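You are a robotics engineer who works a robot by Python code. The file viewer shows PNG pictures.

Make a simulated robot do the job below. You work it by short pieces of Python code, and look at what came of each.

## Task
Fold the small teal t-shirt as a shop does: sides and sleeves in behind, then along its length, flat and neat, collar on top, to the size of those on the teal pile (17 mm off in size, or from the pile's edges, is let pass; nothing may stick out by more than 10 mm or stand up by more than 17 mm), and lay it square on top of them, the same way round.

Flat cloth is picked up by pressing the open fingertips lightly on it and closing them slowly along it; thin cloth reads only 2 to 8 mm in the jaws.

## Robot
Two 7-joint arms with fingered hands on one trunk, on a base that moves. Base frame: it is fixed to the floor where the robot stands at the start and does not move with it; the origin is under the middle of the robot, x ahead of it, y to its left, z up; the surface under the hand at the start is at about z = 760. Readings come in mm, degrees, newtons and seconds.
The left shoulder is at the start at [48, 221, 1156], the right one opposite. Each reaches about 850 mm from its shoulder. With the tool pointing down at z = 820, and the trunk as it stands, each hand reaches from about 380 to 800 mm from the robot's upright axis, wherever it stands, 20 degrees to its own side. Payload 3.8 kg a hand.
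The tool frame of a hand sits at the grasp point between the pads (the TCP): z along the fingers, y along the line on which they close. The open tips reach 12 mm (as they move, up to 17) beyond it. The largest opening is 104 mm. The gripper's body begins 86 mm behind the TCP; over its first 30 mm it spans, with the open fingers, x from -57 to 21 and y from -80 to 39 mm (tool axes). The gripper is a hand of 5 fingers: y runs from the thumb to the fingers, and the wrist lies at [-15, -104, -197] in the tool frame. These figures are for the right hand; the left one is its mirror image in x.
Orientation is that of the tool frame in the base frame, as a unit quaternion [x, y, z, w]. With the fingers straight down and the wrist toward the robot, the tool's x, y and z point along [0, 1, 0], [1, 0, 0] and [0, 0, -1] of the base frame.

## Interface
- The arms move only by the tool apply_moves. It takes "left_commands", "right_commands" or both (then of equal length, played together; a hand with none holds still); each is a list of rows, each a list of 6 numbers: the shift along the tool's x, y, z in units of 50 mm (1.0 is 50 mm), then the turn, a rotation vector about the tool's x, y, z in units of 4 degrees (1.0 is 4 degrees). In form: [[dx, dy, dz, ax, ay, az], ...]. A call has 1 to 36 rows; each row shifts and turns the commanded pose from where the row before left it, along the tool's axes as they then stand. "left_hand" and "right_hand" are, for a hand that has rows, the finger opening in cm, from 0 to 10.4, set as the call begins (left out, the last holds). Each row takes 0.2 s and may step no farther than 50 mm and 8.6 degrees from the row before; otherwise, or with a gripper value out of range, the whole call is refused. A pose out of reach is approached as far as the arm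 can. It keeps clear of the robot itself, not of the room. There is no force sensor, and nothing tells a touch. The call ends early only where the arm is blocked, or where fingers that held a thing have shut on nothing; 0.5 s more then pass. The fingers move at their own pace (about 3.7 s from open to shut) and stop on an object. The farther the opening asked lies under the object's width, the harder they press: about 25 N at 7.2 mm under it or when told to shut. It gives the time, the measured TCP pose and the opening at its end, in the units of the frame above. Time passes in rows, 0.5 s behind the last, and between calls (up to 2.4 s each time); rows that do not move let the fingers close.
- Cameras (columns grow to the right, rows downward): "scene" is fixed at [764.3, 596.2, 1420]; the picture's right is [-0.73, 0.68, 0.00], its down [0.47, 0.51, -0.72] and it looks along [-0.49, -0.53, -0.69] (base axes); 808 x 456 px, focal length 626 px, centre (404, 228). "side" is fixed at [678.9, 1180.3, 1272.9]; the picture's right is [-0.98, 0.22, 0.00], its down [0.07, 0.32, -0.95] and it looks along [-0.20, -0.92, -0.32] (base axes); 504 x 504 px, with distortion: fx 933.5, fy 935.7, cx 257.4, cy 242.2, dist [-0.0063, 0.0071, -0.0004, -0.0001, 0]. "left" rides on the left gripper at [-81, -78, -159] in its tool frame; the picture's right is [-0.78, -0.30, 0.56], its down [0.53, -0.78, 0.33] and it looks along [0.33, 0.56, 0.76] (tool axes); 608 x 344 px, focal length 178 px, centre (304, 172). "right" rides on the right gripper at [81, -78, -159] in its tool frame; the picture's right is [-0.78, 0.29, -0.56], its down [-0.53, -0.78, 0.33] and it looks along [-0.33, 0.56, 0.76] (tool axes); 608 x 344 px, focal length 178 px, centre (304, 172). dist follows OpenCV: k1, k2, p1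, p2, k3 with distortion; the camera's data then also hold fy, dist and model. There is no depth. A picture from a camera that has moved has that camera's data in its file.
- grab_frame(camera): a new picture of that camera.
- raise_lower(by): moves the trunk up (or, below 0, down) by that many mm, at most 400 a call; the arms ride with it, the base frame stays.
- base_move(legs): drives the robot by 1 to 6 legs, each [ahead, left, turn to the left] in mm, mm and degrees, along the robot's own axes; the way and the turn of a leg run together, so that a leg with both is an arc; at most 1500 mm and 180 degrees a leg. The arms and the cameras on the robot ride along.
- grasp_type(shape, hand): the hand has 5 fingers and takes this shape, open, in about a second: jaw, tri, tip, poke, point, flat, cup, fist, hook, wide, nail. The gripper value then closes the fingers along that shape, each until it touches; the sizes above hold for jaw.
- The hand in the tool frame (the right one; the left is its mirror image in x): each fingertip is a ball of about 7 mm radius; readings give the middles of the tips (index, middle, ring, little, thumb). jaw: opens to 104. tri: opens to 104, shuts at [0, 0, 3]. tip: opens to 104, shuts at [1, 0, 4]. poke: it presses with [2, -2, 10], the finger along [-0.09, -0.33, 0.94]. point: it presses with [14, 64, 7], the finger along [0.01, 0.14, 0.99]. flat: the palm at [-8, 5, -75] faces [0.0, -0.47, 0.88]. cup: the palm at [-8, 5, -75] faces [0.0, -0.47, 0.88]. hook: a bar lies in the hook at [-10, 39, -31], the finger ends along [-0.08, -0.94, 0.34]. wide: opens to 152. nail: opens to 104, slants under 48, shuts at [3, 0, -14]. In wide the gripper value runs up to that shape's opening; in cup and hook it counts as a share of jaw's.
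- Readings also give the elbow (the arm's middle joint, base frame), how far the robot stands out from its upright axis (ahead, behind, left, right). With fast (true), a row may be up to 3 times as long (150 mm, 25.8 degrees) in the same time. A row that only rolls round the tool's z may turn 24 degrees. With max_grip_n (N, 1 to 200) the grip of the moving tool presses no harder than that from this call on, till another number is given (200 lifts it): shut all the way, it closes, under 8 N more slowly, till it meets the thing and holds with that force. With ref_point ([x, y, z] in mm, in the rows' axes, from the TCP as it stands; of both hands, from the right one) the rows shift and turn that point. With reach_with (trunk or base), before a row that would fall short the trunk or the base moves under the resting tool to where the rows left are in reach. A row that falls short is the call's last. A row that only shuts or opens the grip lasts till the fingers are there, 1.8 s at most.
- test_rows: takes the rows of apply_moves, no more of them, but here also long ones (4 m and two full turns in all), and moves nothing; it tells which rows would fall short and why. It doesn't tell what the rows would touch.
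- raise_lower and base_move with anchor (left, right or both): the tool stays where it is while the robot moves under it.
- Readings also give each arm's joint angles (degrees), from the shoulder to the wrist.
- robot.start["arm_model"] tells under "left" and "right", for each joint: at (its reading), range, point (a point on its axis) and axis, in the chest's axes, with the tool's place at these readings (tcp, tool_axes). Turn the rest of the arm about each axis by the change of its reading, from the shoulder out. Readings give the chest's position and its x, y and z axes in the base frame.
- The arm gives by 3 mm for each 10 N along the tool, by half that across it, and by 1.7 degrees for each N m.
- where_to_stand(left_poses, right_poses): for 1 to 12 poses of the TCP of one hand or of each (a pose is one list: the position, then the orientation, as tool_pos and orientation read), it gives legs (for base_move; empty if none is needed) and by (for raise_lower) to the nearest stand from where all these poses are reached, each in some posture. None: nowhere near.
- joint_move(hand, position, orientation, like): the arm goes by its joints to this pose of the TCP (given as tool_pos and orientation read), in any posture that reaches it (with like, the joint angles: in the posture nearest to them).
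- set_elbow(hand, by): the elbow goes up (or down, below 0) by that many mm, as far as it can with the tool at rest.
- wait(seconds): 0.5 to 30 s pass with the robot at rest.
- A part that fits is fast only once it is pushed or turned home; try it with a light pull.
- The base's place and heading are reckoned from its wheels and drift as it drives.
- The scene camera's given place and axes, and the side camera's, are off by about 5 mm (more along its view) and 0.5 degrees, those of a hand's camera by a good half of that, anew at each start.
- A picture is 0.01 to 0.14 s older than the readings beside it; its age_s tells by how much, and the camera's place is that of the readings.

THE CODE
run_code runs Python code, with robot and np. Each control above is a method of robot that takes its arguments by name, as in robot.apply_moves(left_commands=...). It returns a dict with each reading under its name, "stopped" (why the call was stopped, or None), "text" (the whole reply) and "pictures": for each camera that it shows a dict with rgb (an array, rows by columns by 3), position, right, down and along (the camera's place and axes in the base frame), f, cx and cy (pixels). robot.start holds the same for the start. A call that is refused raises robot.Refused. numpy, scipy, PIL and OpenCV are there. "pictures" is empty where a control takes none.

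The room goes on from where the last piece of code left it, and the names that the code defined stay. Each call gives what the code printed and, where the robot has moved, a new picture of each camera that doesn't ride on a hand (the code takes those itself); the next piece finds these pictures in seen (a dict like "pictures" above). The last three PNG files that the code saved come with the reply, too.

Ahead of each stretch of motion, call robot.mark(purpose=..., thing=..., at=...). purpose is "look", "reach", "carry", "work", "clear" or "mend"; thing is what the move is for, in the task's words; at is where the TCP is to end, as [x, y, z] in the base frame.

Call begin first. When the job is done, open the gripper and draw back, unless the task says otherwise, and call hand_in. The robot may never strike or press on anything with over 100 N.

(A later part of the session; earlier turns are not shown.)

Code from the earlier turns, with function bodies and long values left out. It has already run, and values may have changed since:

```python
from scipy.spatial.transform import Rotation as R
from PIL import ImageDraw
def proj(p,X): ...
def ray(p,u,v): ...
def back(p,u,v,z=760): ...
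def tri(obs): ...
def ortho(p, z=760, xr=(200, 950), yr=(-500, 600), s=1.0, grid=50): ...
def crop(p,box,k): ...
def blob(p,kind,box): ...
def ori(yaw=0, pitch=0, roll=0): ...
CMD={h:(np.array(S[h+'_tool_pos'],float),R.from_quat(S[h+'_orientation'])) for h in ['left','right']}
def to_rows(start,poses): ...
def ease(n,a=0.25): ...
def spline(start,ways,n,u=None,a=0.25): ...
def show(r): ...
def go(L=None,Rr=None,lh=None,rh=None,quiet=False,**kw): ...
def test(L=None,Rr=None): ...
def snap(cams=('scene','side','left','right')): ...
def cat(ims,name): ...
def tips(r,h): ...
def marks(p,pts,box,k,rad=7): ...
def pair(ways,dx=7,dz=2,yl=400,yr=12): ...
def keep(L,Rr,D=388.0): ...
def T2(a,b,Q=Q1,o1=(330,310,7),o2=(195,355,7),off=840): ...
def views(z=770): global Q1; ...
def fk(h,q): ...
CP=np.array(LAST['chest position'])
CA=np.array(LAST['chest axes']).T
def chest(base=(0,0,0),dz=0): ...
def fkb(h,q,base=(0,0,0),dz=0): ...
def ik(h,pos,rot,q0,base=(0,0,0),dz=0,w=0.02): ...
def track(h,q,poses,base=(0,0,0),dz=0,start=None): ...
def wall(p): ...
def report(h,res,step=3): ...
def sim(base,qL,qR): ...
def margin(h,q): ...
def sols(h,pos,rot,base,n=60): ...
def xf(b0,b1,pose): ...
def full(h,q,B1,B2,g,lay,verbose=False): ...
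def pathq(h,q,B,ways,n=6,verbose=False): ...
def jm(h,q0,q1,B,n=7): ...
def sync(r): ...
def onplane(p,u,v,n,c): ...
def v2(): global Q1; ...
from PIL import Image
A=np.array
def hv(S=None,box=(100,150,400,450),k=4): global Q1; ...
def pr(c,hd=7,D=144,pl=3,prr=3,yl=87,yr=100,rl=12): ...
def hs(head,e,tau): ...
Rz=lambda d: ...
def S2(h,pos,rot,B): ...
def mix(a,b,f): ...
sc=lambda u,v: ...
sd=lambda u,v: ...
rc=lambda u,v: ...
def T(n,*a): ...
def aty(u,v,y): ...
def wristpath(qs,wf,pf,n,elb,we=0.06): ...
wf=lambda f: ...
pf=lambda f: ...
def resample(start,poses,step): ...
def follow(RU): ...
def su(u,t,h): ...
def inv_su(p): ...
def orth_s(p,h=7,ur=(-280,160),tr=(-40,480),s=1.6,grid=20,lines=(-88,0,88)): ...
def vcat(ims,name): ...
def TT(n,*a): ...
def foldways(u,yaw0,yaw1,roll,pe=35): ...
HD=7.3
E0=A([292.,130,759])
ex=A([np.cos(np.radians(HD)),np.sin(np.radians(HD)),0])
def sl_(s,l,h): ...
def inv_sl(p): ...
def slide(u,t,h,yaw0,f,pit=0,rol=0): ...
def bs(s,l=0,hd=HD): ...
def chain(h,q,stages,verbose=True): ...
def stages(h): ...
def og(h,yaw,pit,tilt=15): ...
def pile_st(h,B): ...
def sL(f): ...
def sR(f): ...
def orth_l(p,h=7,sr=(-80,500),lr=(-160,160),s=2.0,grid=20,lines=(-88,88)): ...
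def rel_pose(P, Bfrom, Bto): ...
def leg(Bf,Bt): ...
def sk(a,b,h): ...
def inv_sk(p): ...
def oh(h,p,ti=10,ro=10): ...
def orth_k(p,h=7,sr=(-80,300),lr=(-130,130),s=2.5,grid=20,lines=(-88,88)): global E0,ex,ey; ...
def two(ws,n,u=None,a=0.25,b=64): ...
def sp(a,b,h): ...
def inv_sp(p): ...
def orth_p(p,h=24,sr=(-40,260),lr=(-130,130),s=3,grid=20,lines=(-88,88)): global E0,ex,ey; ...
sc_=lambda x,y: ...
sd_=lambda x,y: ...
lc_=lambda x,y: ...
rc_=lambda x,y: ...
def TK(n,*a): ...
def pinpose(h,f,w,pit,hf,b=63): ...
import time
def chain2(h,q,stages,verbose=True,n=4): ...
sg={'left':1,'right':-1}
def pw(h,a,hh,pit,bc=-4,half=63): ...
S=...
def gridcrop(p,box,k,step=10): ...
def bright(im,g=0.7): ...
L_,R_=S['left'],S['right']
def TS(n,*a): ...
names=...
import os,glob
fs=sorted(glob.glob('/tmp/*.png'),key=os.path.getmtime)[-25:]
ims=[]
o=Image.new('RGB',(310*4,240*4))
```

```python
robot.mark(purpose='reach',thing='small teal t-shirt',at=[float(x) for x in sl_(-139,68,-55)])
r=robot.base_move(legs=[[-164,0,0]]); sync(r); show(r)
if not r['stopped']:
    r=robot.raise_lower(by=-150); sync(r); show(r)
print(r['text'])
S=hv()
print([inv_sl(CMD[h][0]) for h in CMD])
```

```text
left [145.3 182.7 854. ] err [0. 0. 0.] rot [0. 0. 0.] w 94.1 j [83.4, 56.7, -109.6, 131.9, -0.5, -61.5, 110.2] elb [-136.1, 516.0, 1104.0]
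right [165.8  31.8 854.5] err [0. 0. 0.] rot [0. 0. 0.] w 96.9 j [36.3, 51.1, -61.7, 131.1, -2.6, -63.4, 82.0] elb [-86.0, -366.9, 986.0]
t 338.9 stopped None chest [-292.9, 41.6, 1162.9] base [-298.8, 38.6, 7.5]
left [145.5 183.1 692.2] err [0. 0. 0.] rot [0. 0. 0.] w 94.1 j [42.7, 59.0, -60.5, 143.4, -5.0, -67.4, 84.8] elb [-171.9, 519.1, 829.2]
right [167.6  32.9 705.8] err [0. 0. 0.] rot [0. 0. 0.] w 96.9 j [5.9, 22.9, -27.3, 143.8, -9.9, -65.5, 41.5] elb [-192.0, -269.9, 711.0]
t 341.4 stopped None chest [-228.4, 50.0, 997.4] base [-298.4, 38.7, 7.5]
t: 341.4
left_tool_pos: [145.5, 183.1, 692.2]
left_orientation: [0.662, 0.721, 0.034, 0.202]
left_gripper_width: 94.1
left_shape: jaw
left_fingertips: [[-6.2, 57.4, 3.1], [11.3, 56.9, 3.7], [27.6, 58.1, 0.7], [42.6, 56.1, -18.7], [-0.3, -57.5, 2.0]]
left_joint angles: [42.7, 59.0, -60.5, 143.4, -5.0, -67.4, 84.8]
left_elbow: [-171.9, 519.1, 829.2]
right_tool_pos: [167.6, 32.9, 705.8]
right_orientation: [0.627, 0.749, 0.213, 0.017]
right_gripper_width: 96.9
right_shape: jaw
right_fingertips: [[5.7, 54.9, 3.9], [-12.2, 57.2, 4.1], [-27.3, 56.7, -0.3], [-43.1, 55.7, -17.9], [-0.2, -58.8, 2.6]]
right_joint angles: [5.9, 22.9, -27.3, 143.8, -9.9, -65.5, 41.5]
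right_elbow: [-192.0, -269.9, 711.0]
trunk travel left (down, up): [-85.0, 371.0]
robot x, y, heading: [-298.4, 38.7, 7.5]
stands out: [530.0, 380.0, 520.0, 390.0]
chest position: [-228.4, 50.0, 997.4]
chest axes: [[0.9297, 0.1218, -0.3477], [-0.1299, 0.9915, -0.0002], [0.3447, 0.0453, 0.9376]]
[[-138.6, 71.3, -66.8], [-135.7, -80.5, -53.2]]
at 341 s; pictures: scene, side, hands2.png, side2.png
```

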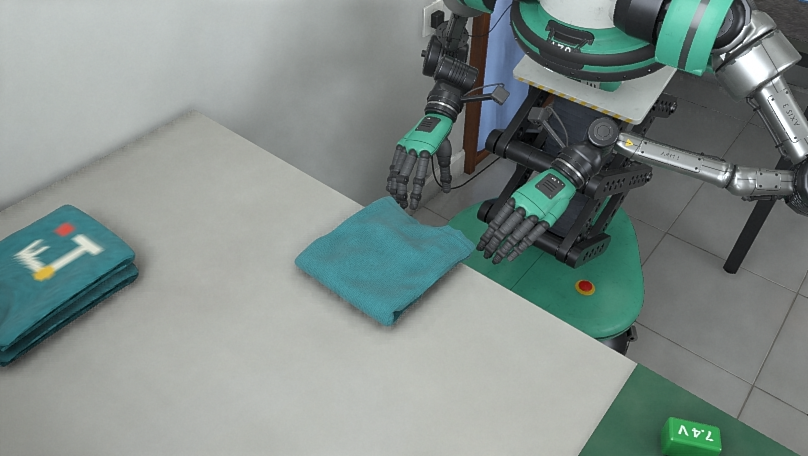

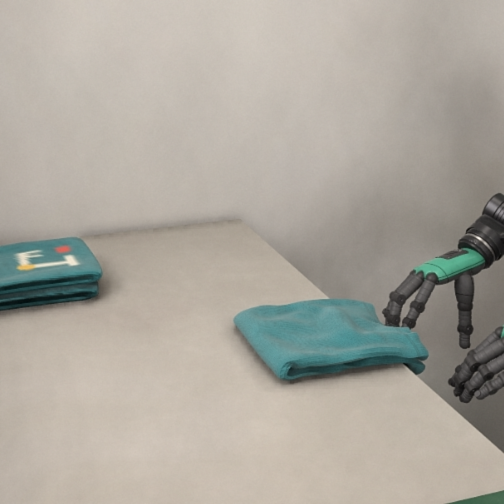

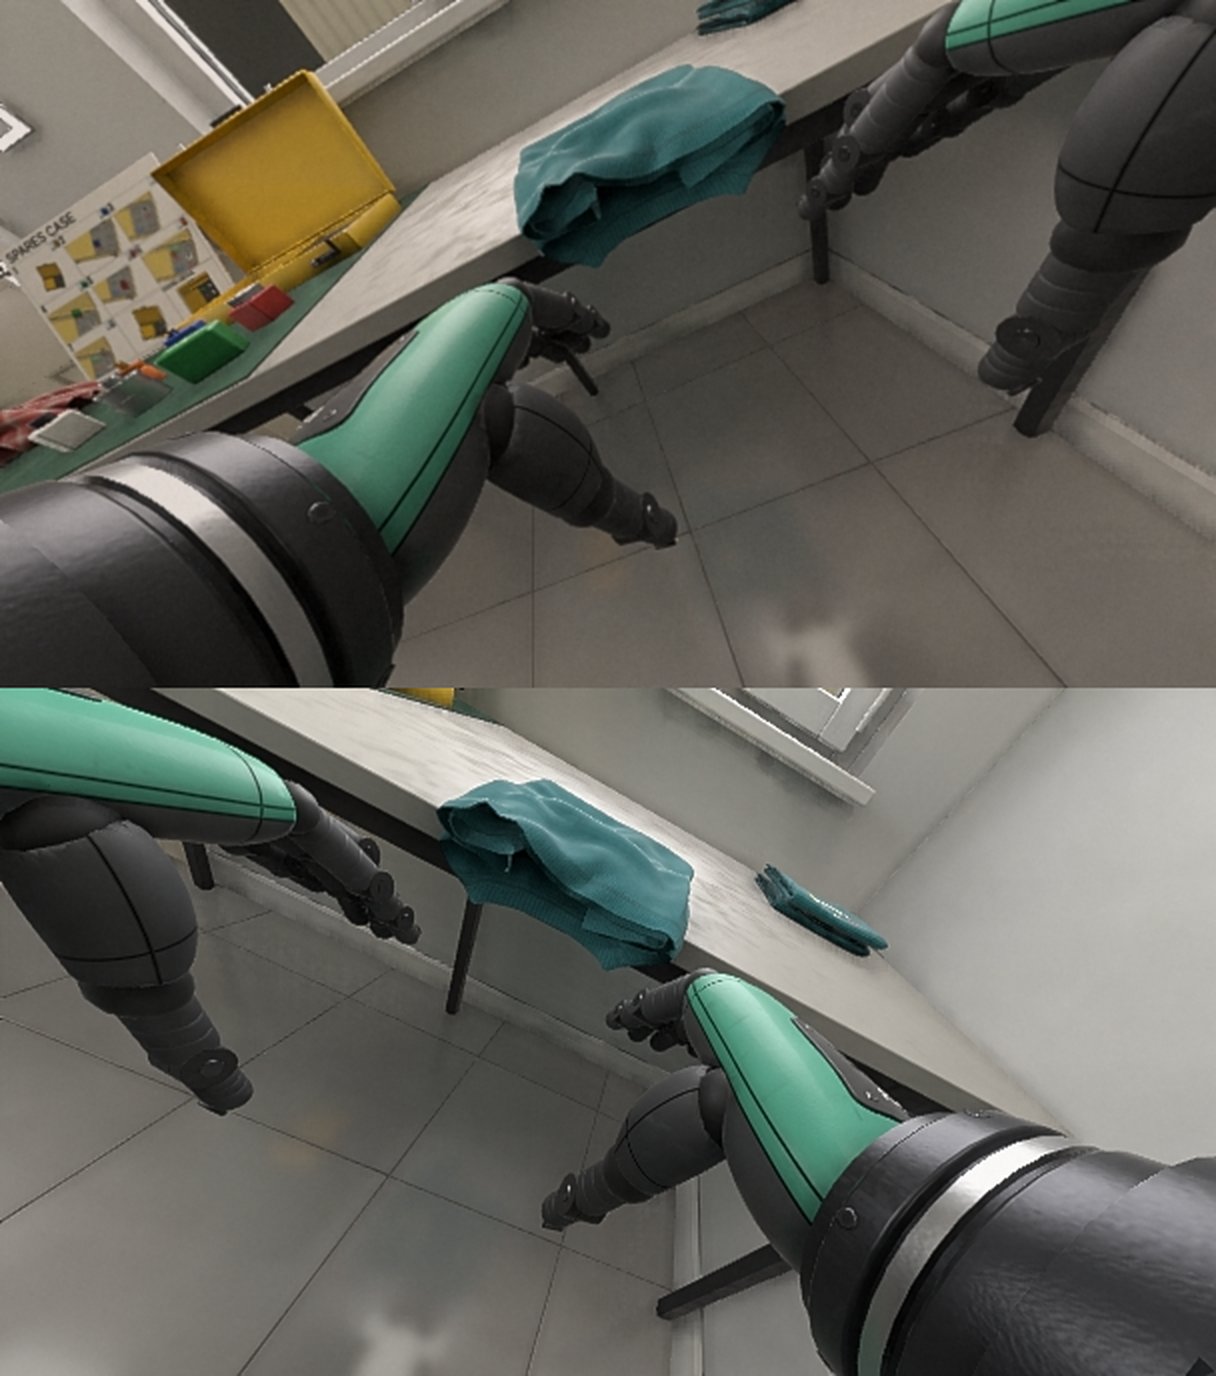

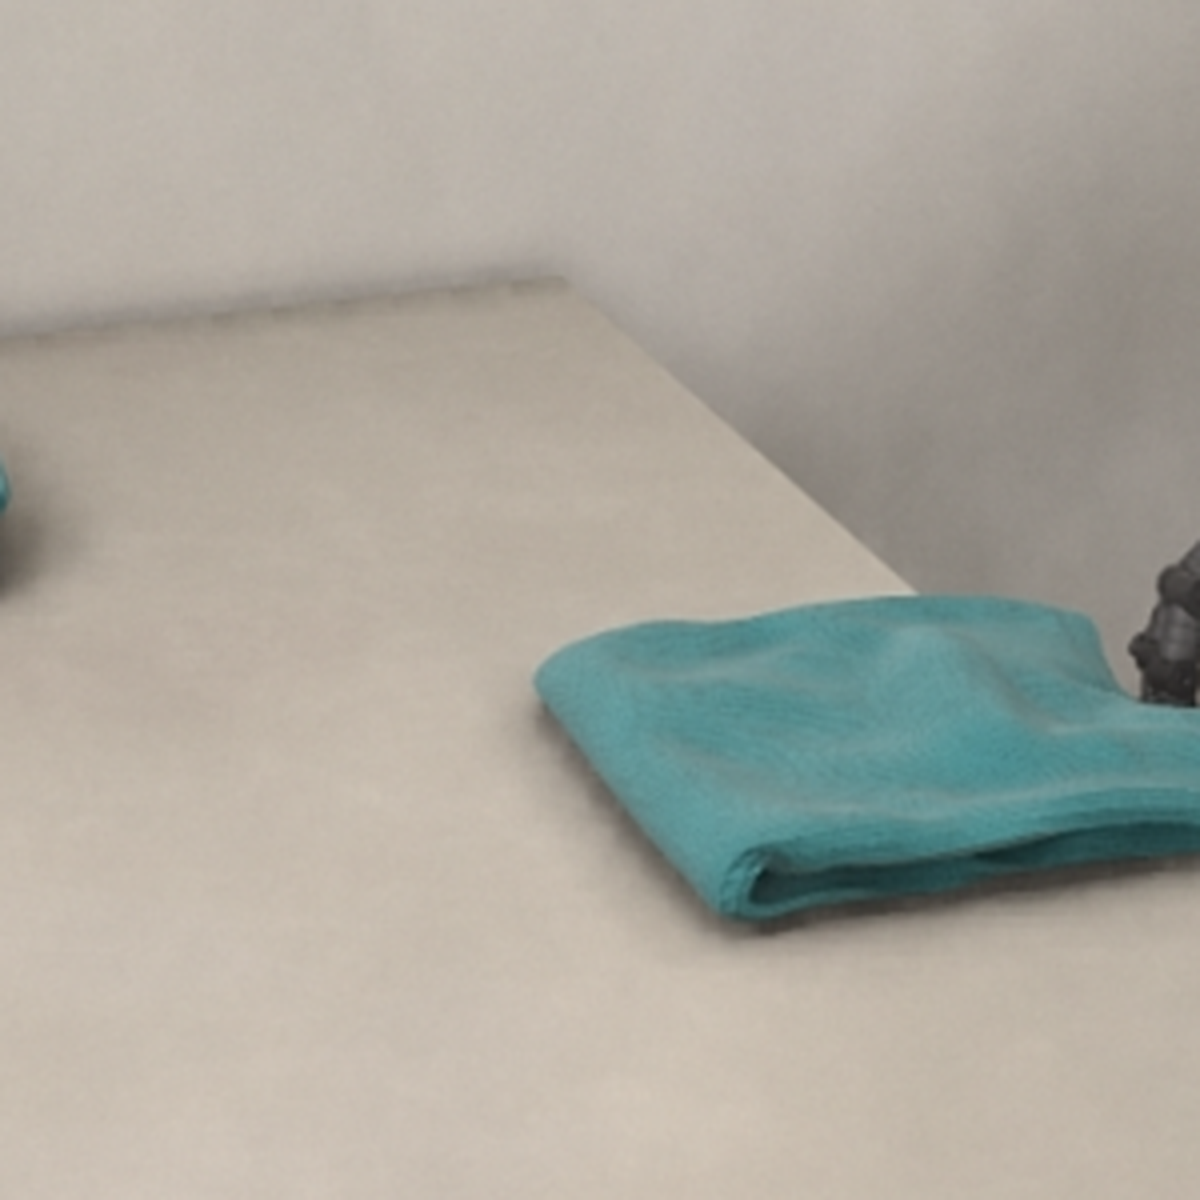

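```python
Bn=tuple(r['robot x, y, heading']); 
CP1=Rz(-Bn[2]).apply(A(r['chest position'])-A([Bn[0],Bn[1],0])); CA1=Rz(-Bn[2]).as_matrix()@A(r['chest axes']).T
print(CP,CP1,CA.round(3),CA1.round(3))
a0=np.arcsin(-CA[2,0]); a1=np.arcsin(-CA1[2,0]); print(np.degrees([a0,a1]))
def chest(base=(0,0,0),dz=0):
    f=dz/-150.; Rb=R.from_euler('z',base[2],degrees=True).as_matrix()
    return Rb@(CP+(CP1-CP)*f)+[base[0],base[1],0],Rb@R.from_euler('y',a0+(a1-a0)*f).as_matrix()
for h in ['left','right']: print(fkb(h,A(r[h+'_joint angles']),Bn,-150)[0].round(1),r[h+'_tool_pos'])
vcat([bright(gridcrop(S['left'],(245,20,405,145),7)),bright(gridcrop(S['right'],(205,30,365,150),7))],'/tmp/a.png')
cat([marks(S['scene'],list(tips(r,'left'))+list(tips(r,'right')),(360,130,560,280),5),marks(S['side'],list(tips(r,'left'))+list(tips(r,'right')),(360,260,504,410),5)],'/tmp/b.png')
bright(gridcrop(S['scene'],(470,0,720,300),4,20)).save('/tmp/c.png')
```

```text
[8.1000e+00 1.0000e-01 1.1612e+03] [ 70.87608627   2.06649348 997.4       ] [[ 0.991  0.     0.131]
 [ 0.     1.     0.   ]
 [-0.131 -0.     0.991]] [[ 0.938  0.001  0.348]
 [-0.001  1.    -0.   ]
 [-0.348 -0.     0.938]]
[ 7.5273823  20.34670121]
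[145.5 183.5 692.5] [145.5, 183.1, 692.2]
[167.8  32.3 706.1] [167.6, 32.9, 705.8]
at 341 s; pictures: a.png, b.png, c.png
```

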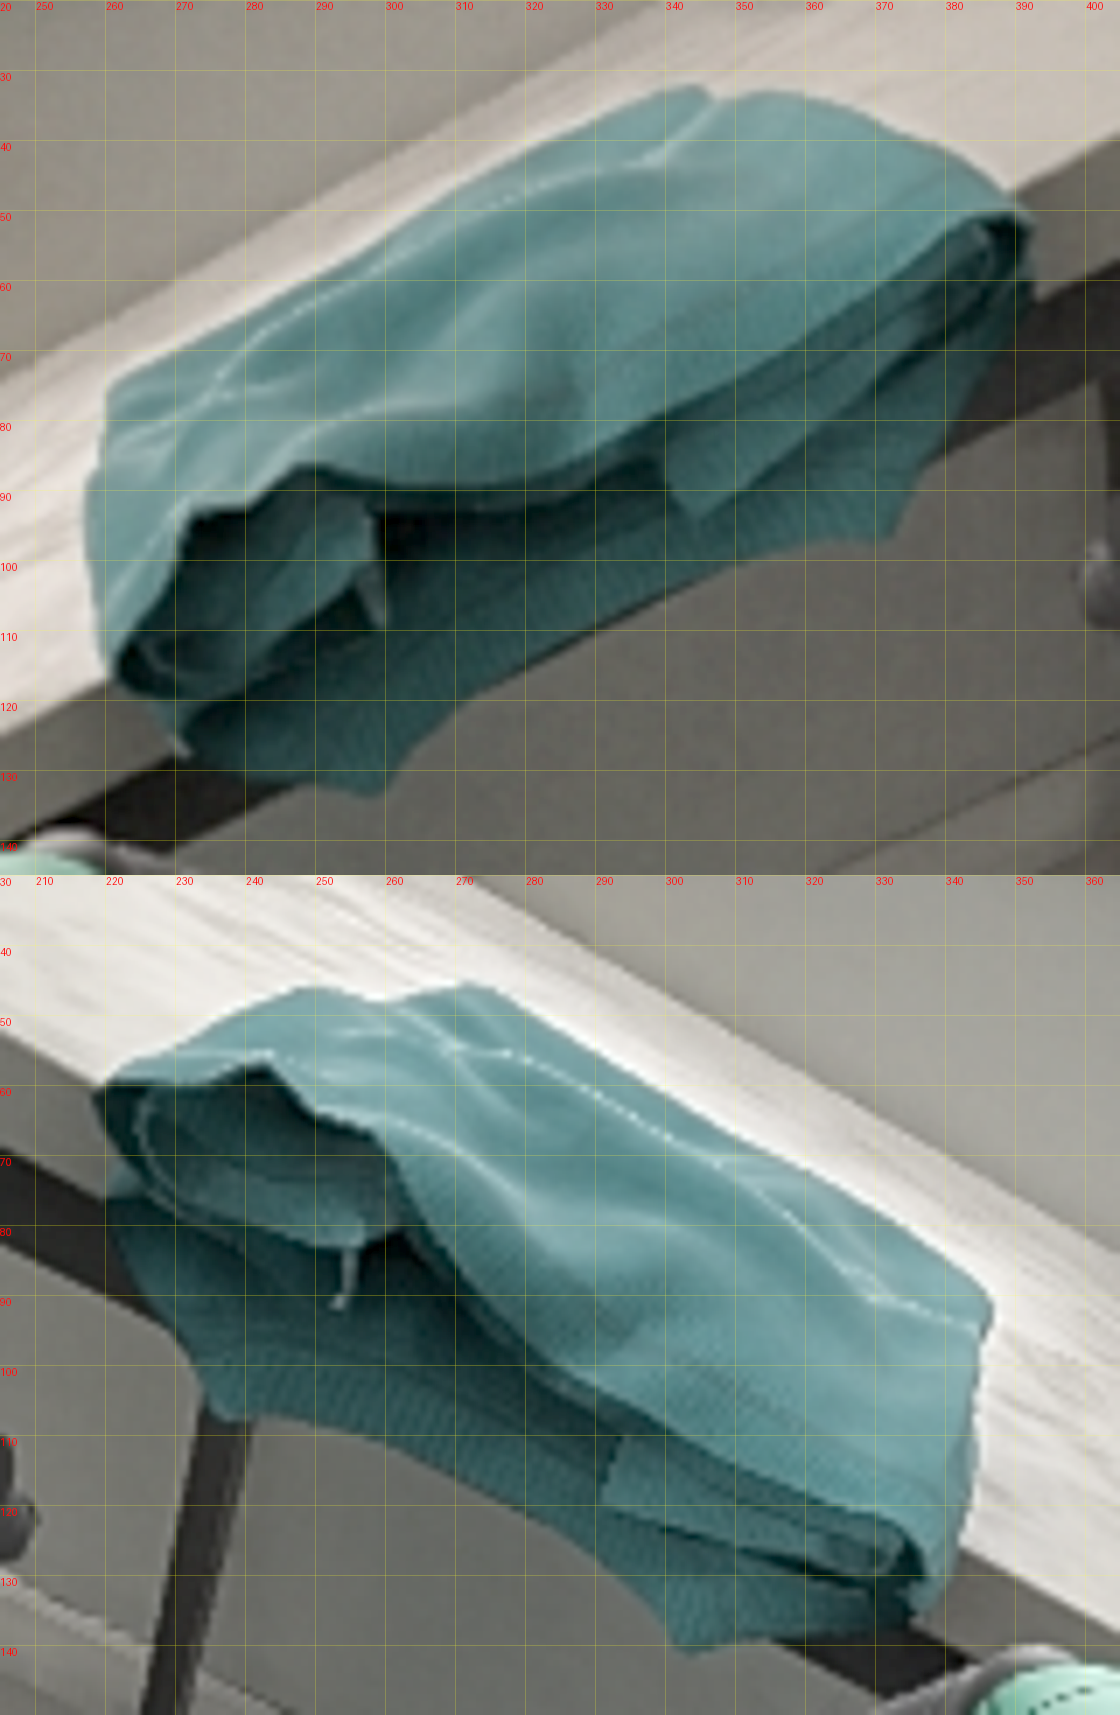

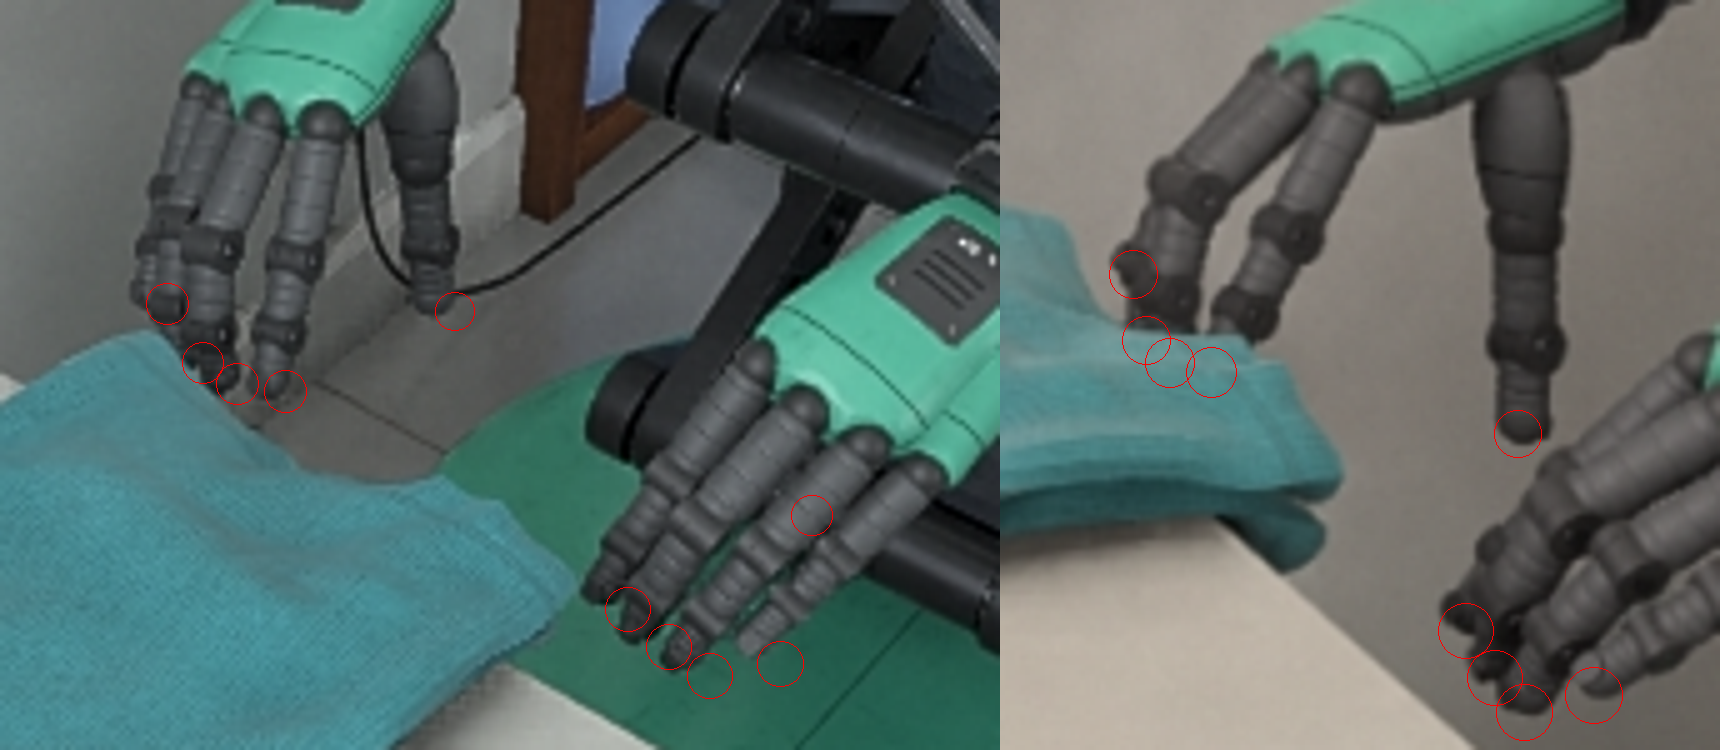

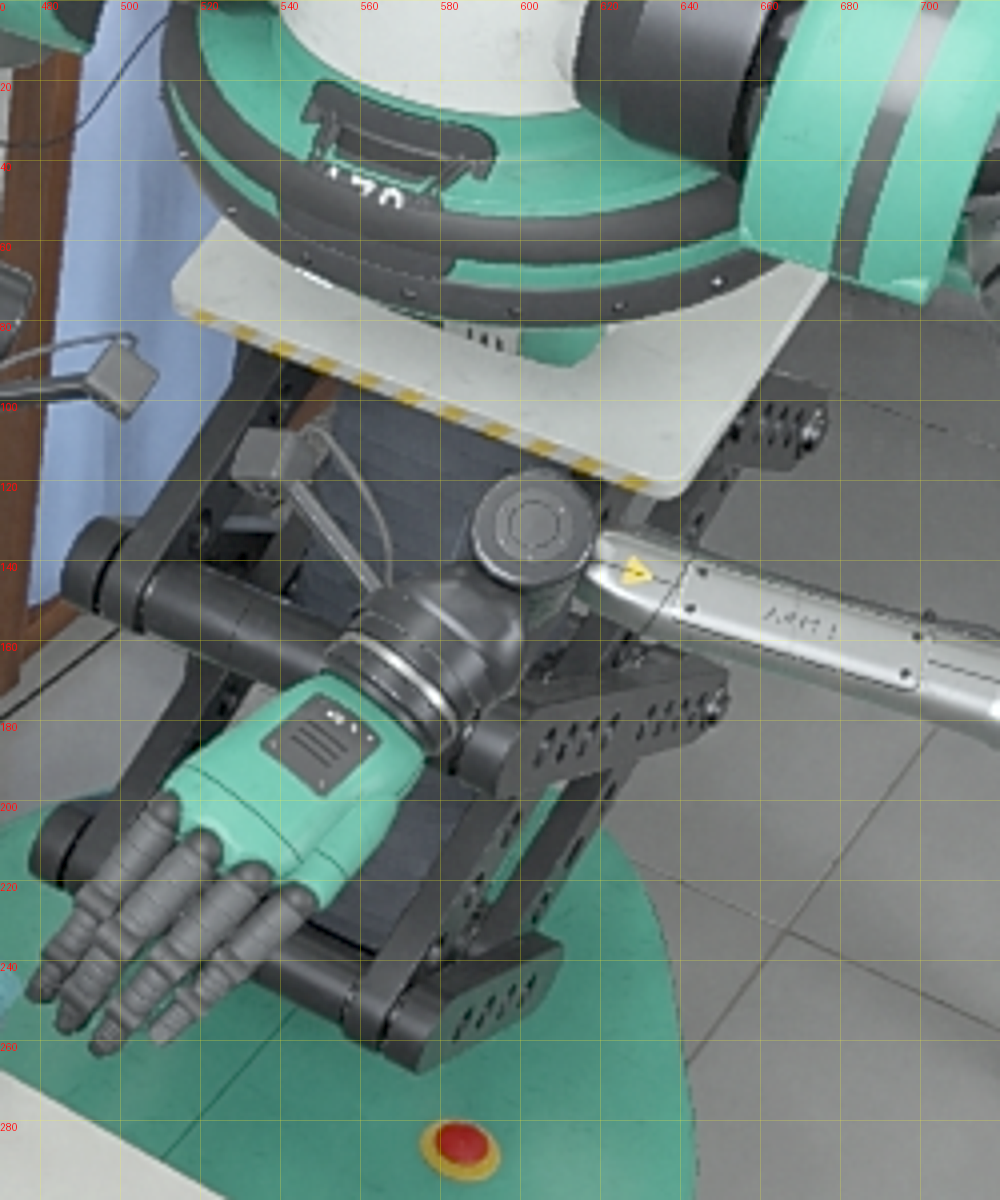

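```python
L_,R_=S['left'],S['right']
TS('tipL',(L_,298.5,134),(R_,236,108))
TS('tipR',(L_,372.5,97),(R_,302,141.5))
TS('hemL',(L_,261,115),(R_,218,61))
TS('hemR',(L_,392,52),(R_,337.5,131))
TS('hemL peak',(L_,271.5,93.5),(R_,243,57))
TS('flapL',(L_,300,110),(R_,253,92))
TS('flapR',(L_,344.5,94.5),(R_,290.5,120.5))
TS('shL',(L_,271,128),(R_,220,77))
print([inv_sl(back(L_,u,v,759)) for u,v in [(245,124.7),(260,117.3),(389,47.3),(405,39.7)]])
print([inv_sl(back(R_,u,v,759)) for u,v in [(205,52.5),(218,60),(342.5,126.3),(365,138.3)]])
# platform
for z in [700,750,800,850]:
    a=back(S['scene'],513,76,z); b=back(S['scene'],640,125,z); 
    print(z,Rz(-Bn[2]).apply(a-A([Bn[0],Bn[1],0])).round(),Rz(-Bn[2]).apply(b-A([Bn[0],Bn[1],0])).round())
for z in [450,500,550,600]:
    a=back(S['scene'],486,144,z); b=back(S['scene'],597,197,z); 
    print('bar',z,Rz(-Bn[2]).apply(a-A([Bn[0],Bn[1],0])).round(),Rz(-Bn[2]).apply(b-A([Bn[0],Bn[1],0])).round())
```

```text
tipL [-34.5, 50.5, -39.2] [[-0.2, -0.3], [-0.1, 0.3]]
tipR [-55.6, -52.1, -29.2] [[-0.5, -1.1], [-0.4, 1.0]]
hemL [-40.7, 80.1, 9.7] [[0.1, 0.1], [0.0, -0.1]]
hemR [-45.4, -87.3, 3.5] [[-0.2, -0.6], [-0.2, 0.5]]
hemL peak [-30.5, 56.6, 24.1] [[-0.3, -0.5], [-0.1, 0.6]]
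flapL [-33.0, 34.0, -8.9] [[-0.6, -1.1], [-0.4, 1.2]]
flapR [-37.0, -25.7, -17.7] [[-0.3, -0.7], [-0.2, 0.7]]
shL [-31.6, 80.1, -12.4] [[-0.7, -1.1], [-0.3, 1.3]]
[[-9.9, 113.9, 0.0], [-13.3, 88.7, 0.0], [-15.3, -101.0, 0.0], [-19.4, -119.4, 0.0]]
[[-5.9, 117.6, 0.0], [-7.9, 98.0, 0.0], [-6.0, -97.6, 0.0], [-5.8, -137.4, 0.0]]
700 [  15. -184.  700.] [ 16. 115. 700.]
750 [  92. -142.  750.] [ 93. 136. 750.]
800 [ 169. -101.  800.] [170. 157. 800.]
850 [247. -59. 850.] [247. 177. 850.]
bar 450 [ -35. -262.  450.] [-26.  58. 450.]
bar 500 [  25. -227.  500.] [ 34.  77. 500.]
bar 550 [  85. -192.  550.] [ 93.  95. 550.]
bar 600 [ 145. -157.  600.] [152. 113. 600.]
at 341 s; pictures: none, as the robot has not moved
```

```python
def at_s(p,u,v,s):
    d=ray(p,u,v); c=A(p['position']); t=(s-(c-E0)@ex)/(d@ex); return inv_sl(c+d*t)
print('cams',inv_sl(L_['position']),inv_sl(R_['position']))
print('top edge',at_s(L_,405,39.7,-2),at_s(L_,245,124.7,-2),at_s(R_,205,52.5,-2),at_s(R_,365,138.3,-2))
print('low edge',at_s(L_,405,57,-2),at_s(L_,262,134,-2),at_s(R_,205,69.5,-2),at_s(R_,342,141,-2))
for s_ in [20,40,60]: print('apron low',s_,at_s(L_,405,73,s_),at_s(L_,283,132.5,s_),at_s(R_,205,82,s_),at_s(R_,316,139.5,s_))
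print('leg foot',inv_sl(back(R_,329,308,0)),inv_sl(back(R_,331,316,0)),inv_sl(back(L_,508,213,0)),inv_sl(back(L_,516,219,0)),inv_sl(back(L_,523,215,0)))
bright(gridcrop(S['right'],(300,230,430,330),8)).save('/tmp/a.png')
```

```text
cams [-267.0, 34.5, 74.1] [-269.5, -42.9, 84.7]
top edge [-2.0, -130.2, -5.2] [-2.0, 116.4, -2.3] [-2.0, 120.0, -1.3] [-2.0, -138.8, -1.2]
low edge [-2.0, -128.7, -25.8] [-2.0, 103.0, -27.0] [-2.0, 118.0, -22.9] [-2.0, -110.8, -22.4]
apron low 20 [20.0, -140.6, -57.1] [20.0, 76.5, -50.5] [20.0, 129.4, -50.6] [20.0, -75.6, -51.2]
apron low 40 [40.0, -152.8, -66.2] [40.0, 79.5, -59.2] [40.0, 141.3, -60.0] [40.0, -77.9, -60.5]
apron low 60 [60.0, -165.0, -75.4] [60.0, 82.4, -67.8] [60.0, 153.2, -69.3] [60.0, -80.1, -69.9]
leg foot [37.9, -504.9, -759.0] [11.8, -516.6, -759.0] [33.3, -501.7, -759.0] [5.3, -500.9, -759.0] [9.3, -529.7, -759.0]
at 341 s; pictures: a.png
```

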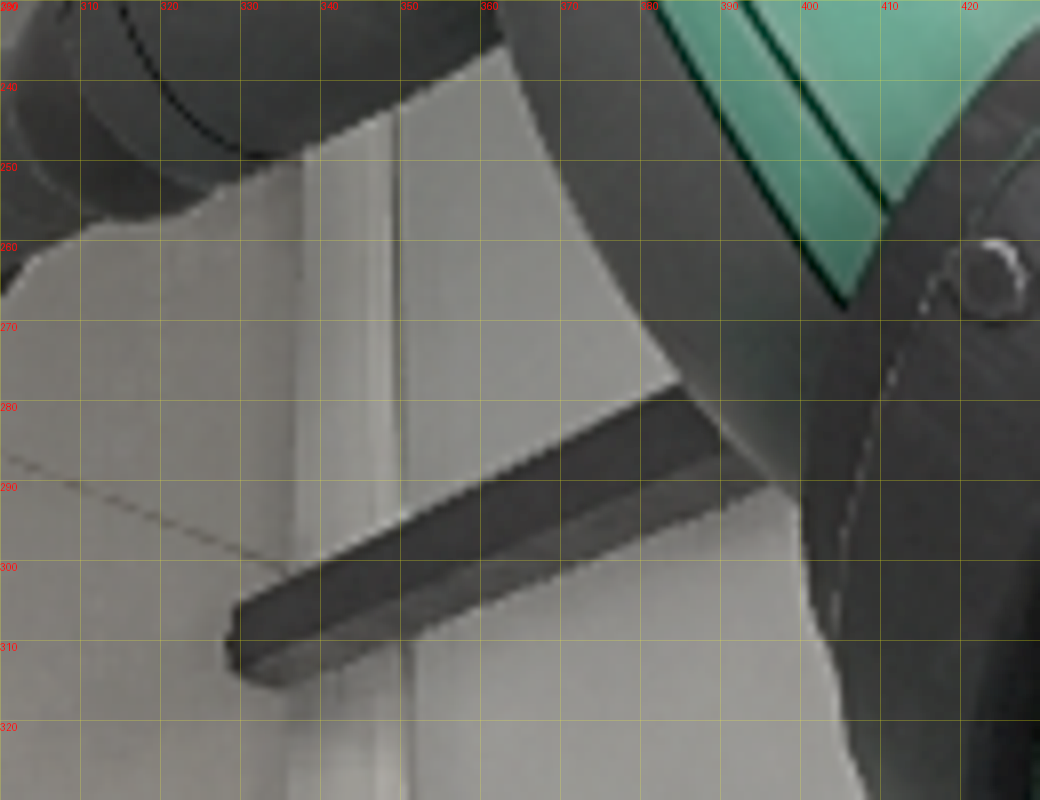

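```python
LG={'left':-3+63,'right':-3-63}
def byF(h,s,hh,pit,l=None):
    o=og(h,HD,pit,15); off=o.apply([11*sg[h],59,4]); p=sl_(s,LG[h] if l is None else l,hh)
    return (p-ex*(off@ex)-A([0,0,off[2]]),o)
def thumb(P,y=-60,z=2): return inv_sl(P[0]+P[1].apply([0,y,z]))
W={}
for h in ['left','right']:
    ways=[byF(h,-78,25,45,LG[h]+sg[h]*8),byF(h,-58,54,70,LG[h]+sg[h]*2),byF(h,-25,56,80),byF(h,22,48,80)]
    W[h]=spline(CMD[h],ways,20)
    q,_=chain2(h,A(r[h+'_joint angles']),[('in',Bn,-150,ways),('press',Bn,-150,[byF(h,26,14.5,80)]),('f',Bn,-150,[byF(h,-15,43,100)]),('grip',Bn,-150,[(sl_(-20,LG[h],3),og(h,HD,98,15))]),('up',Bn,-150,[(sl_(30,LG[h],110),og(h,HD,60,15)),(sl_(90,LG[h],290),og(h,HD,20,15))])])
for w in W['left'][1::2]: print(inv_sl(w[0]),'F',inv_sl(w[0]+w[1].apply([11,59,4])),'T',thumb(w))
cams=[[w[0]+w[1].apply([-81*sg[h],-78,-159]) for w in W[h]] for h in ['left','right']]
print(np.round(np.linalg.norm(A(cams[0])-A(cams[1]),axis=1)))
t=test(W['left'],W['right'])
```

```text
in       [ 58  44 -83 104 -86 -68 130] m 2 e 13.6 wall 936 elb [-101  474  805] wr [ 81 230 680]
  press    [ 57  41 -85  97 -89 -70 134] m 37 e 0.0 wall 923 elb [-97 461 794] wr [ 85 230 646]
  f        [  58   36  -87   85 -106  -85  140] m 30 e 0.0 wall 901 elb [-84 440 784] wr [100 232 607]
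  grip     [  58   40  -87   93 -104  -82  136] m 30 e 0.0 wall 904 elb [-92 456 792] wr [ 87 230 633]
  up       [114  34 -60  92  56 -77  56] m 17 e 0.0 wall 898 elb [  13  449 1014] wr [ 205  245 1189]
  in       [  26   28  -44  103 -113  -42  133] m 2 e 11.6 wall 168 elb [ -98 -275  720] wr [113 -25 680]
  press    [  28   27  -47   96 -116  -46  138] m 33 e 0.0 wall 188 elb [ -91 -269  719] wr [117 -25 646]
  f        [  34   26  -53   85 -133  -67  148] m 24 e 0.0 wall 192 elb [ -67 -258  722] wr [133 -23 607]
  grip     [  32   28  -51   93 -130  -62  144] m 25 e 0.0 wall 188 elb [ -77 -272  724] wr [120 -25 633]
  up       [ 97  18 -35  92  35 -91  44] m 18 e 0.0 wall 149 elb [ 126 -200  944] wr [ 237  -10 1189]
[-138.4, 71.1, -58.8] F [-81.0, 80.7, -43.7] T [-193.6, 70.5, -82.4]
[-136.0, 70.3, -39.8] F [-81.0, 79.9, -17.4] T [-187.7, 69.8, -70.2]
[-130.2, 69.1, -21.2] F [-79.5, 78.7, 9.7] T [-176.5, 68.6, -59.5]
[-122.5, 67.7, -10.2] F [-77.5, 77.2, 28.6] T [-161.8, 67.1, -55.6]
[-108.1, 65.3, -3.0] F [-70.9, 74.9, 43.2] T [-138.7, 64.8, -54.7]
[-88.6, 62.5, 0.7] F [-60.2, 72.1, 52.9] T [-109.3, 62.0, -55.6]
[-65.9, 60.7, 0.4] F [-44.0, 70.3, 55.6] T [-79.6, 60.2, -58.0]
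[-37.0, 59.9, -1.3] F [-20.2, 69.5, 55.6] T [-45.6, 59.4, -60.8]
[-7.5, 59.9, -6.4] F [9.4, 69.4, 50.6] T [-16.0, 59.3, -65.8]
[5.1, 60.0, -8.9] F [22.0, 69.6, 48.0] T [-3.4, 59.5, -68.4]
[78. 77. 76. 74. 72. 70. 68. 66. 64. 62. 59. 57. 55. 53. 52. 52. 51. 52.
 52. 52.]
left hand would fall short: row 2, 3, 4 (row 2: joint 4 at its end (1 is at the shoulder); short by 4.0 mm and 1.0 degrees; another posture of the arm reaches the last pose; with reach_with the robot looks for a place from which the rows are in reach)
right hand would fall short: row 2, 3 (row 2: joint 4 at its end (1 is at the shoulder); short by 5.0 mm and 2.0 degrees; another posture of the arm reaches the last pose; with reach_with the robot looks for a place from which the rows are in reach)
left fingertips at the last pose, as now bent (base frame): [[302.0, 185.0, 803.0], [305.0, 202.0, 802.0], [305.0, 218.0, 803.0], [288.0, 236.0, 804.0], [282.0, 188.0, 690.0]]
right fingertips at the last pose, as now bent (base frame): [[317.0, 72.0, 801.0], [324.0, 56.0, 803.0], [326.0, 40.0, 803.0], [315.0, 19.0, 804.0], [298.0, 64.0, 690.0]]
at 341 s; pictures: scene, side
```

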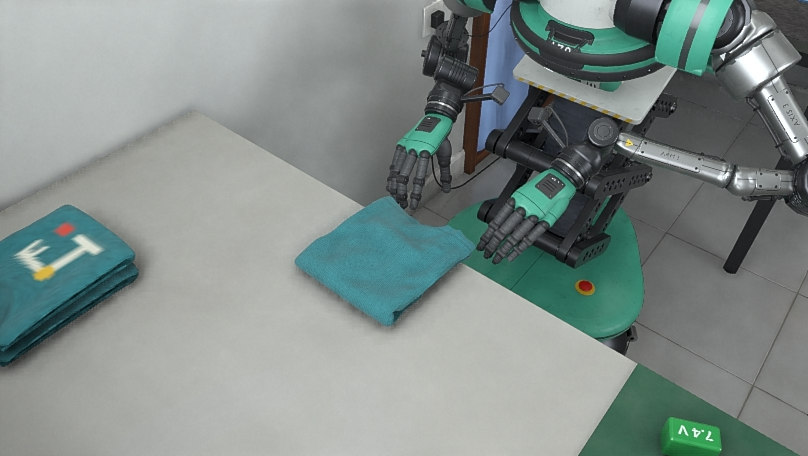

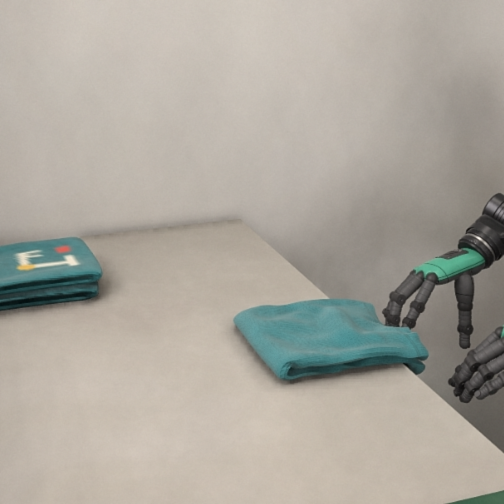

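```python
LG={'left':-3+64,'right':-3-64}; TILT=16
def byF(h,s,hh,pit,l=None):
    o=og(h,HD,pit,TILT); off=o.apply([11*sg[h],59,4]); p=sl_(s,LG[h] if l is None else l,hh)
    return (p-ex*(off@ex)-A([0,0,off[2]]),o)
W={}
for h in ['left','right']:
    ways=[byF(h,-82,-8,46,LG[h]+sg[h]*8),byF(h,-66,46,70,LG[h]+sg[h]*2),byF(h,-25,56,80),byF(h,22,48,80)]
    W[h]=spline(CMD[h],ways,18)
for w in W['left'][1::2]: print(inv_sl(w[0]),'F',inv_sl(w[0]+w[1].apply([11,59,4])),'T',thumb(w))
t=test(W['left'],W['right'])
if 'every row is in reach' in t['text']:
    robot.mark(purpose='reach',thing='small teal t-shirt',at=[float(x) for x in W['left'][-1][0]])
    r=go(W['left'],W['right'],lh=10.4,rh=10.4)
    S=hv(box=(254,230,504,440),k=5)
    print([inv_sl(x) for x in tips(r,'left')],[inv_sl(x) for x in tips(r,'right')])
```

```text
[-137.7, 71.0, -63.7] F [-80.8, 80.6, -46.7] T [-192.1, 70.5, -89.1]
[-133.4, 70.1, -54.8] F [-81.3, 79.6, -26.4] T [-181.3, 69.6, -91.0]
[-125.9, 68.6, -42.3] F [-81.5, 78.1, -2.9] T [-164.4, 68.1, -88.4]
[-114.0, 66.3, -24.3] F [-76.8, 75.8, 22.1] T [-144.2, 65.8, -76.1]
[-97.4, 63.6, -9.0] F [-68.5, 73.1, 42.9] T [-118.5, 63.1, -65.2]
[-74.2, 61.8, -3.3] F [-51.6, 71.2, 51.6] T [-88.6, 61.2, -61.6]
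[-42.2, 61.0, -0.9] F [-25.1, 70.5, 56.0] T [-50.7, 60.5, -60.3]
[-9.5, 60.9, -5.5] F [7.5, 70.3, 51.4] T [-18.0, 60.3, -64.9]
[5.0, 61.0, -8.9] F [22.0, 70.5, 48.0] T [-3.5, 60.4, -68.3]
every row is in reach
left fingertips at the last pose, as now bent (base frame): [[302.0, 186.0, 803.0], [305.0, 203.0, 802.0], [305.0, 219.0, 803.0], [288.0, 237.0, 804.0], [282.0, 189.0, 690.0]]
right fingertips at the last pose, as now bent (base frame): [[317.0, 72.0, 802.0], [324.0, 55.0, 803.0], [326.0, 40.0, 803.0], [316.0, 18.0, 804.0], [298.0, 63.0, 690.0]]
left [290.4 191.3 747.4] err [ 1.2  0.2 -2.7] rot [ 0.1  0.3 -0.1] w 98.0 j [44.1, 41.9, -65.7, 103.9, -95.1, -57.2, 131.4] elb [-137.0, 461.2, 772.0]
right [305.8  63.3 747.8] err [ 0.3 -0.9 -2.3] rot [-0.2 -0.1 -0. ] w 98.3 j [22.0, 23.9, -37.3, 103.0, -121.6, -36.9, 138.3] elb [-117.0, -261.0, 708.9]
t 345.8 stopped None chest [-226.8, 50.0, 996.6] base [-301.2, 41.4, 7.6]
[[17.7, 54.1, 44.6], [23.8, 70.0, 45.9], [24.7, 86.7, 47.0], [10.1, 107.7, 45.6], [-2.5, 60.3, -70.6]] [[16.1, -59.7, 46.9], [22.4, -77.7, 45.4], [22.9, -93.9, 45.5], [9.8, -113.5, 43.2], [-4.9, -68.3, -69.8]]
at 347 s; pictures: scene, side, hands2.png, side2.png
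```

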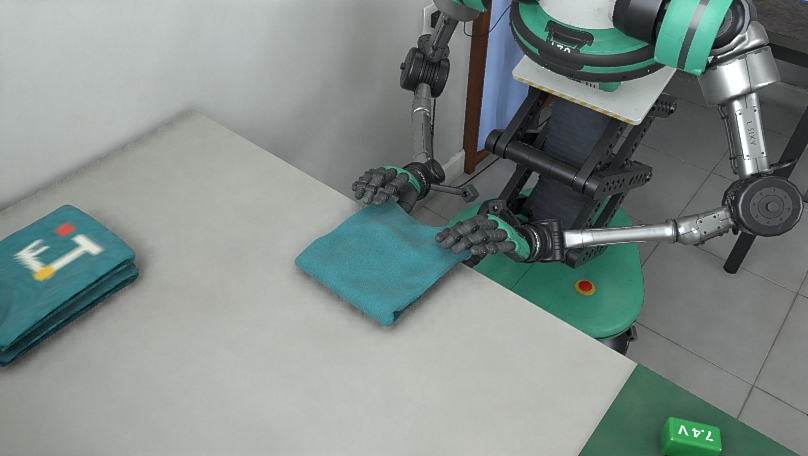

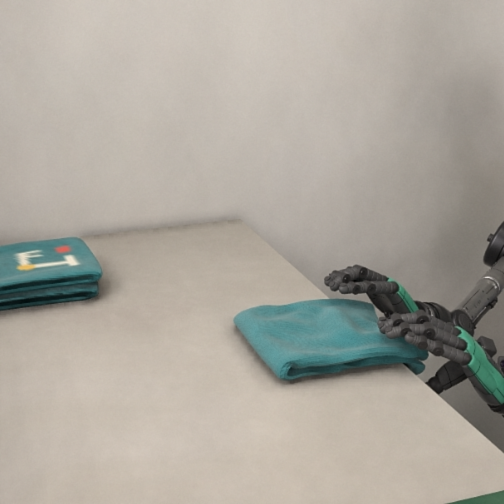

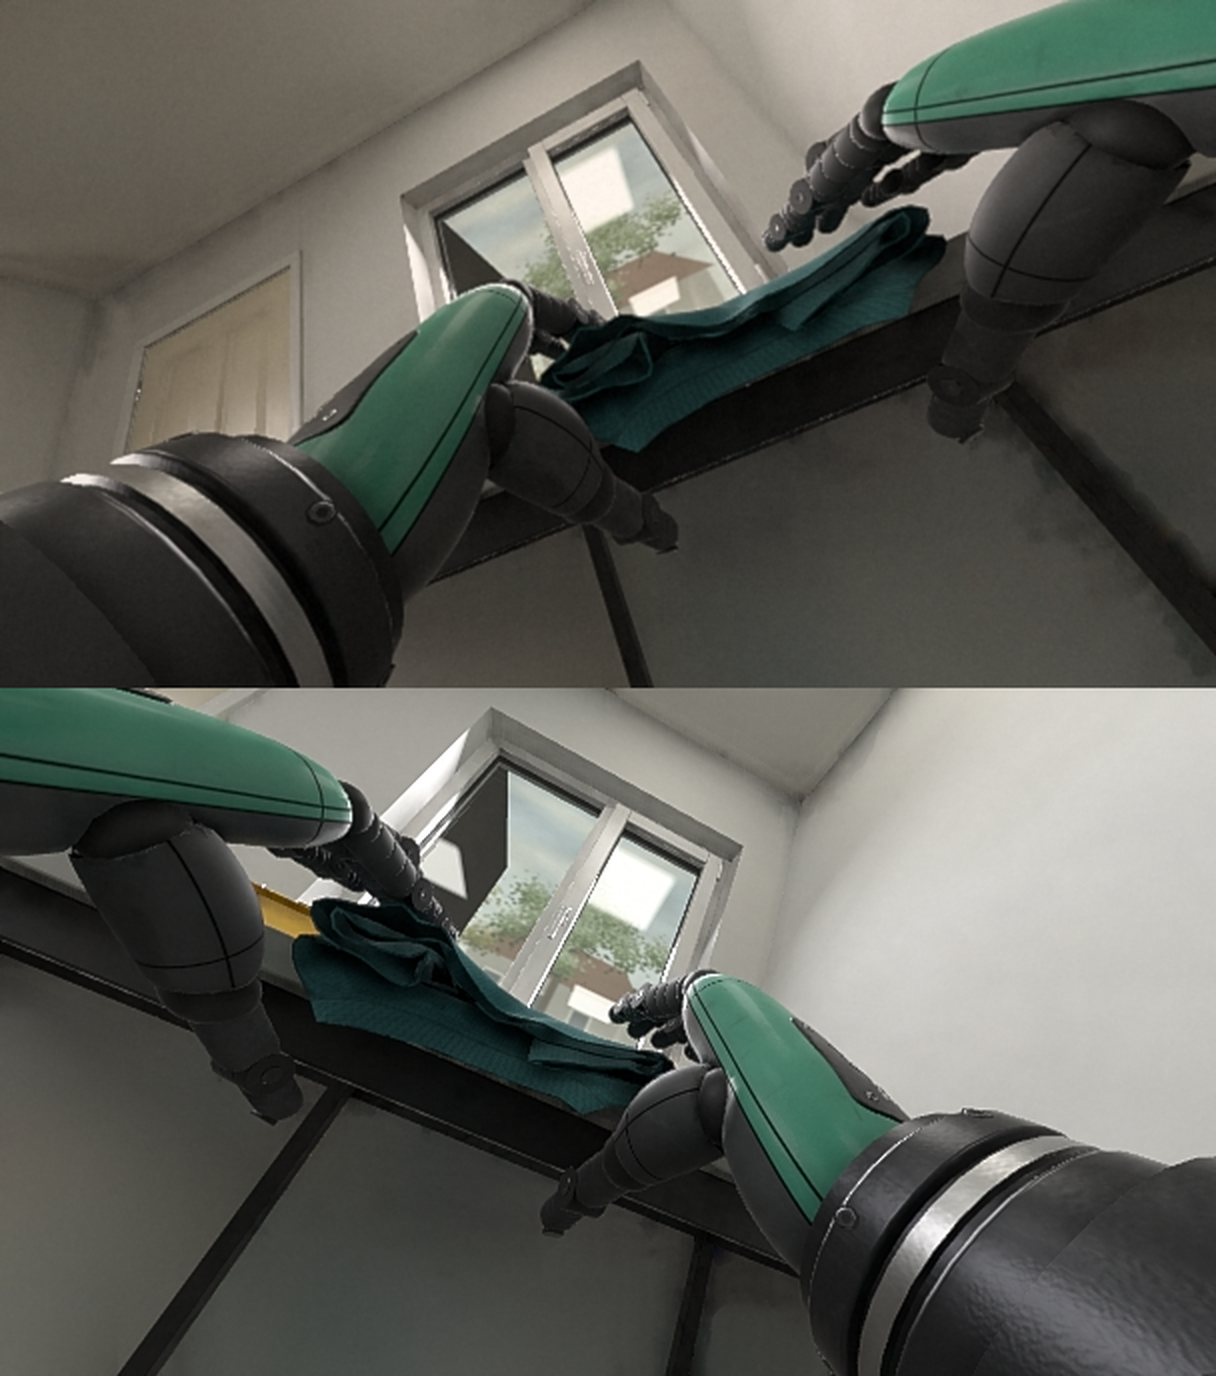

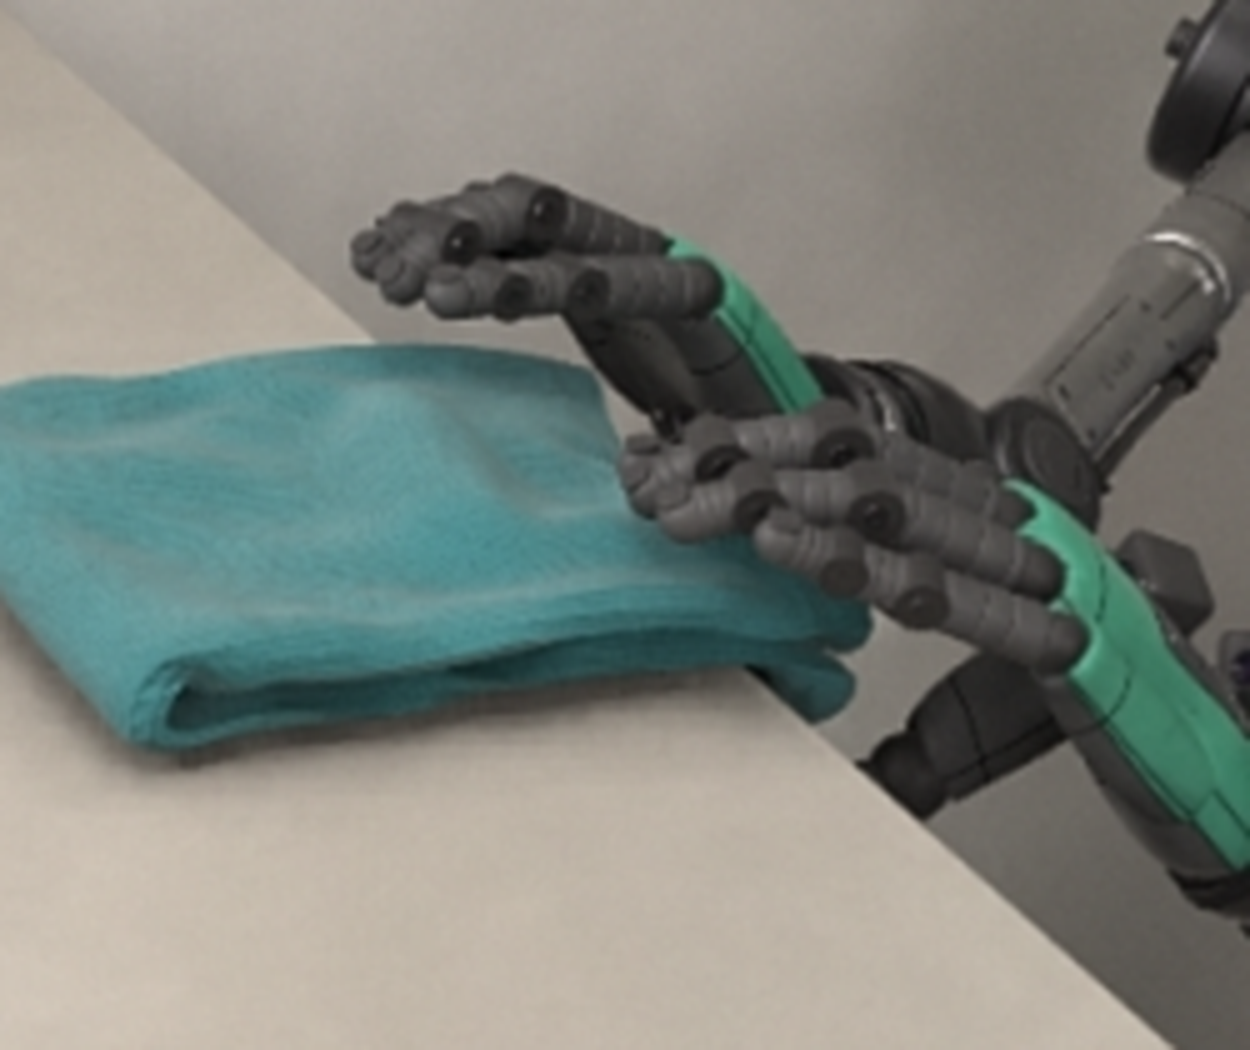

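```python
Lp,Rp=L_,R_; L_,R_=S['left'],S['right']
vcat([bright(gridcrop(L_,(240,70,608,290),4),0.5),bright(gridcrop(R_,(0,70,420,300),4),0.5)],'/tmp/a.png')
cat([marks(S['scene'],list(tips(r,'left'))+list(tips(r,'right')),(340,140,540,280),5),marks(S['side'],list(tips(r,'left'))+list(tips(r,'right')),(310,250,480,400),5)],'/tmp/b.png')
```

```text
at 347 s; pictures: a.png, b.png
```

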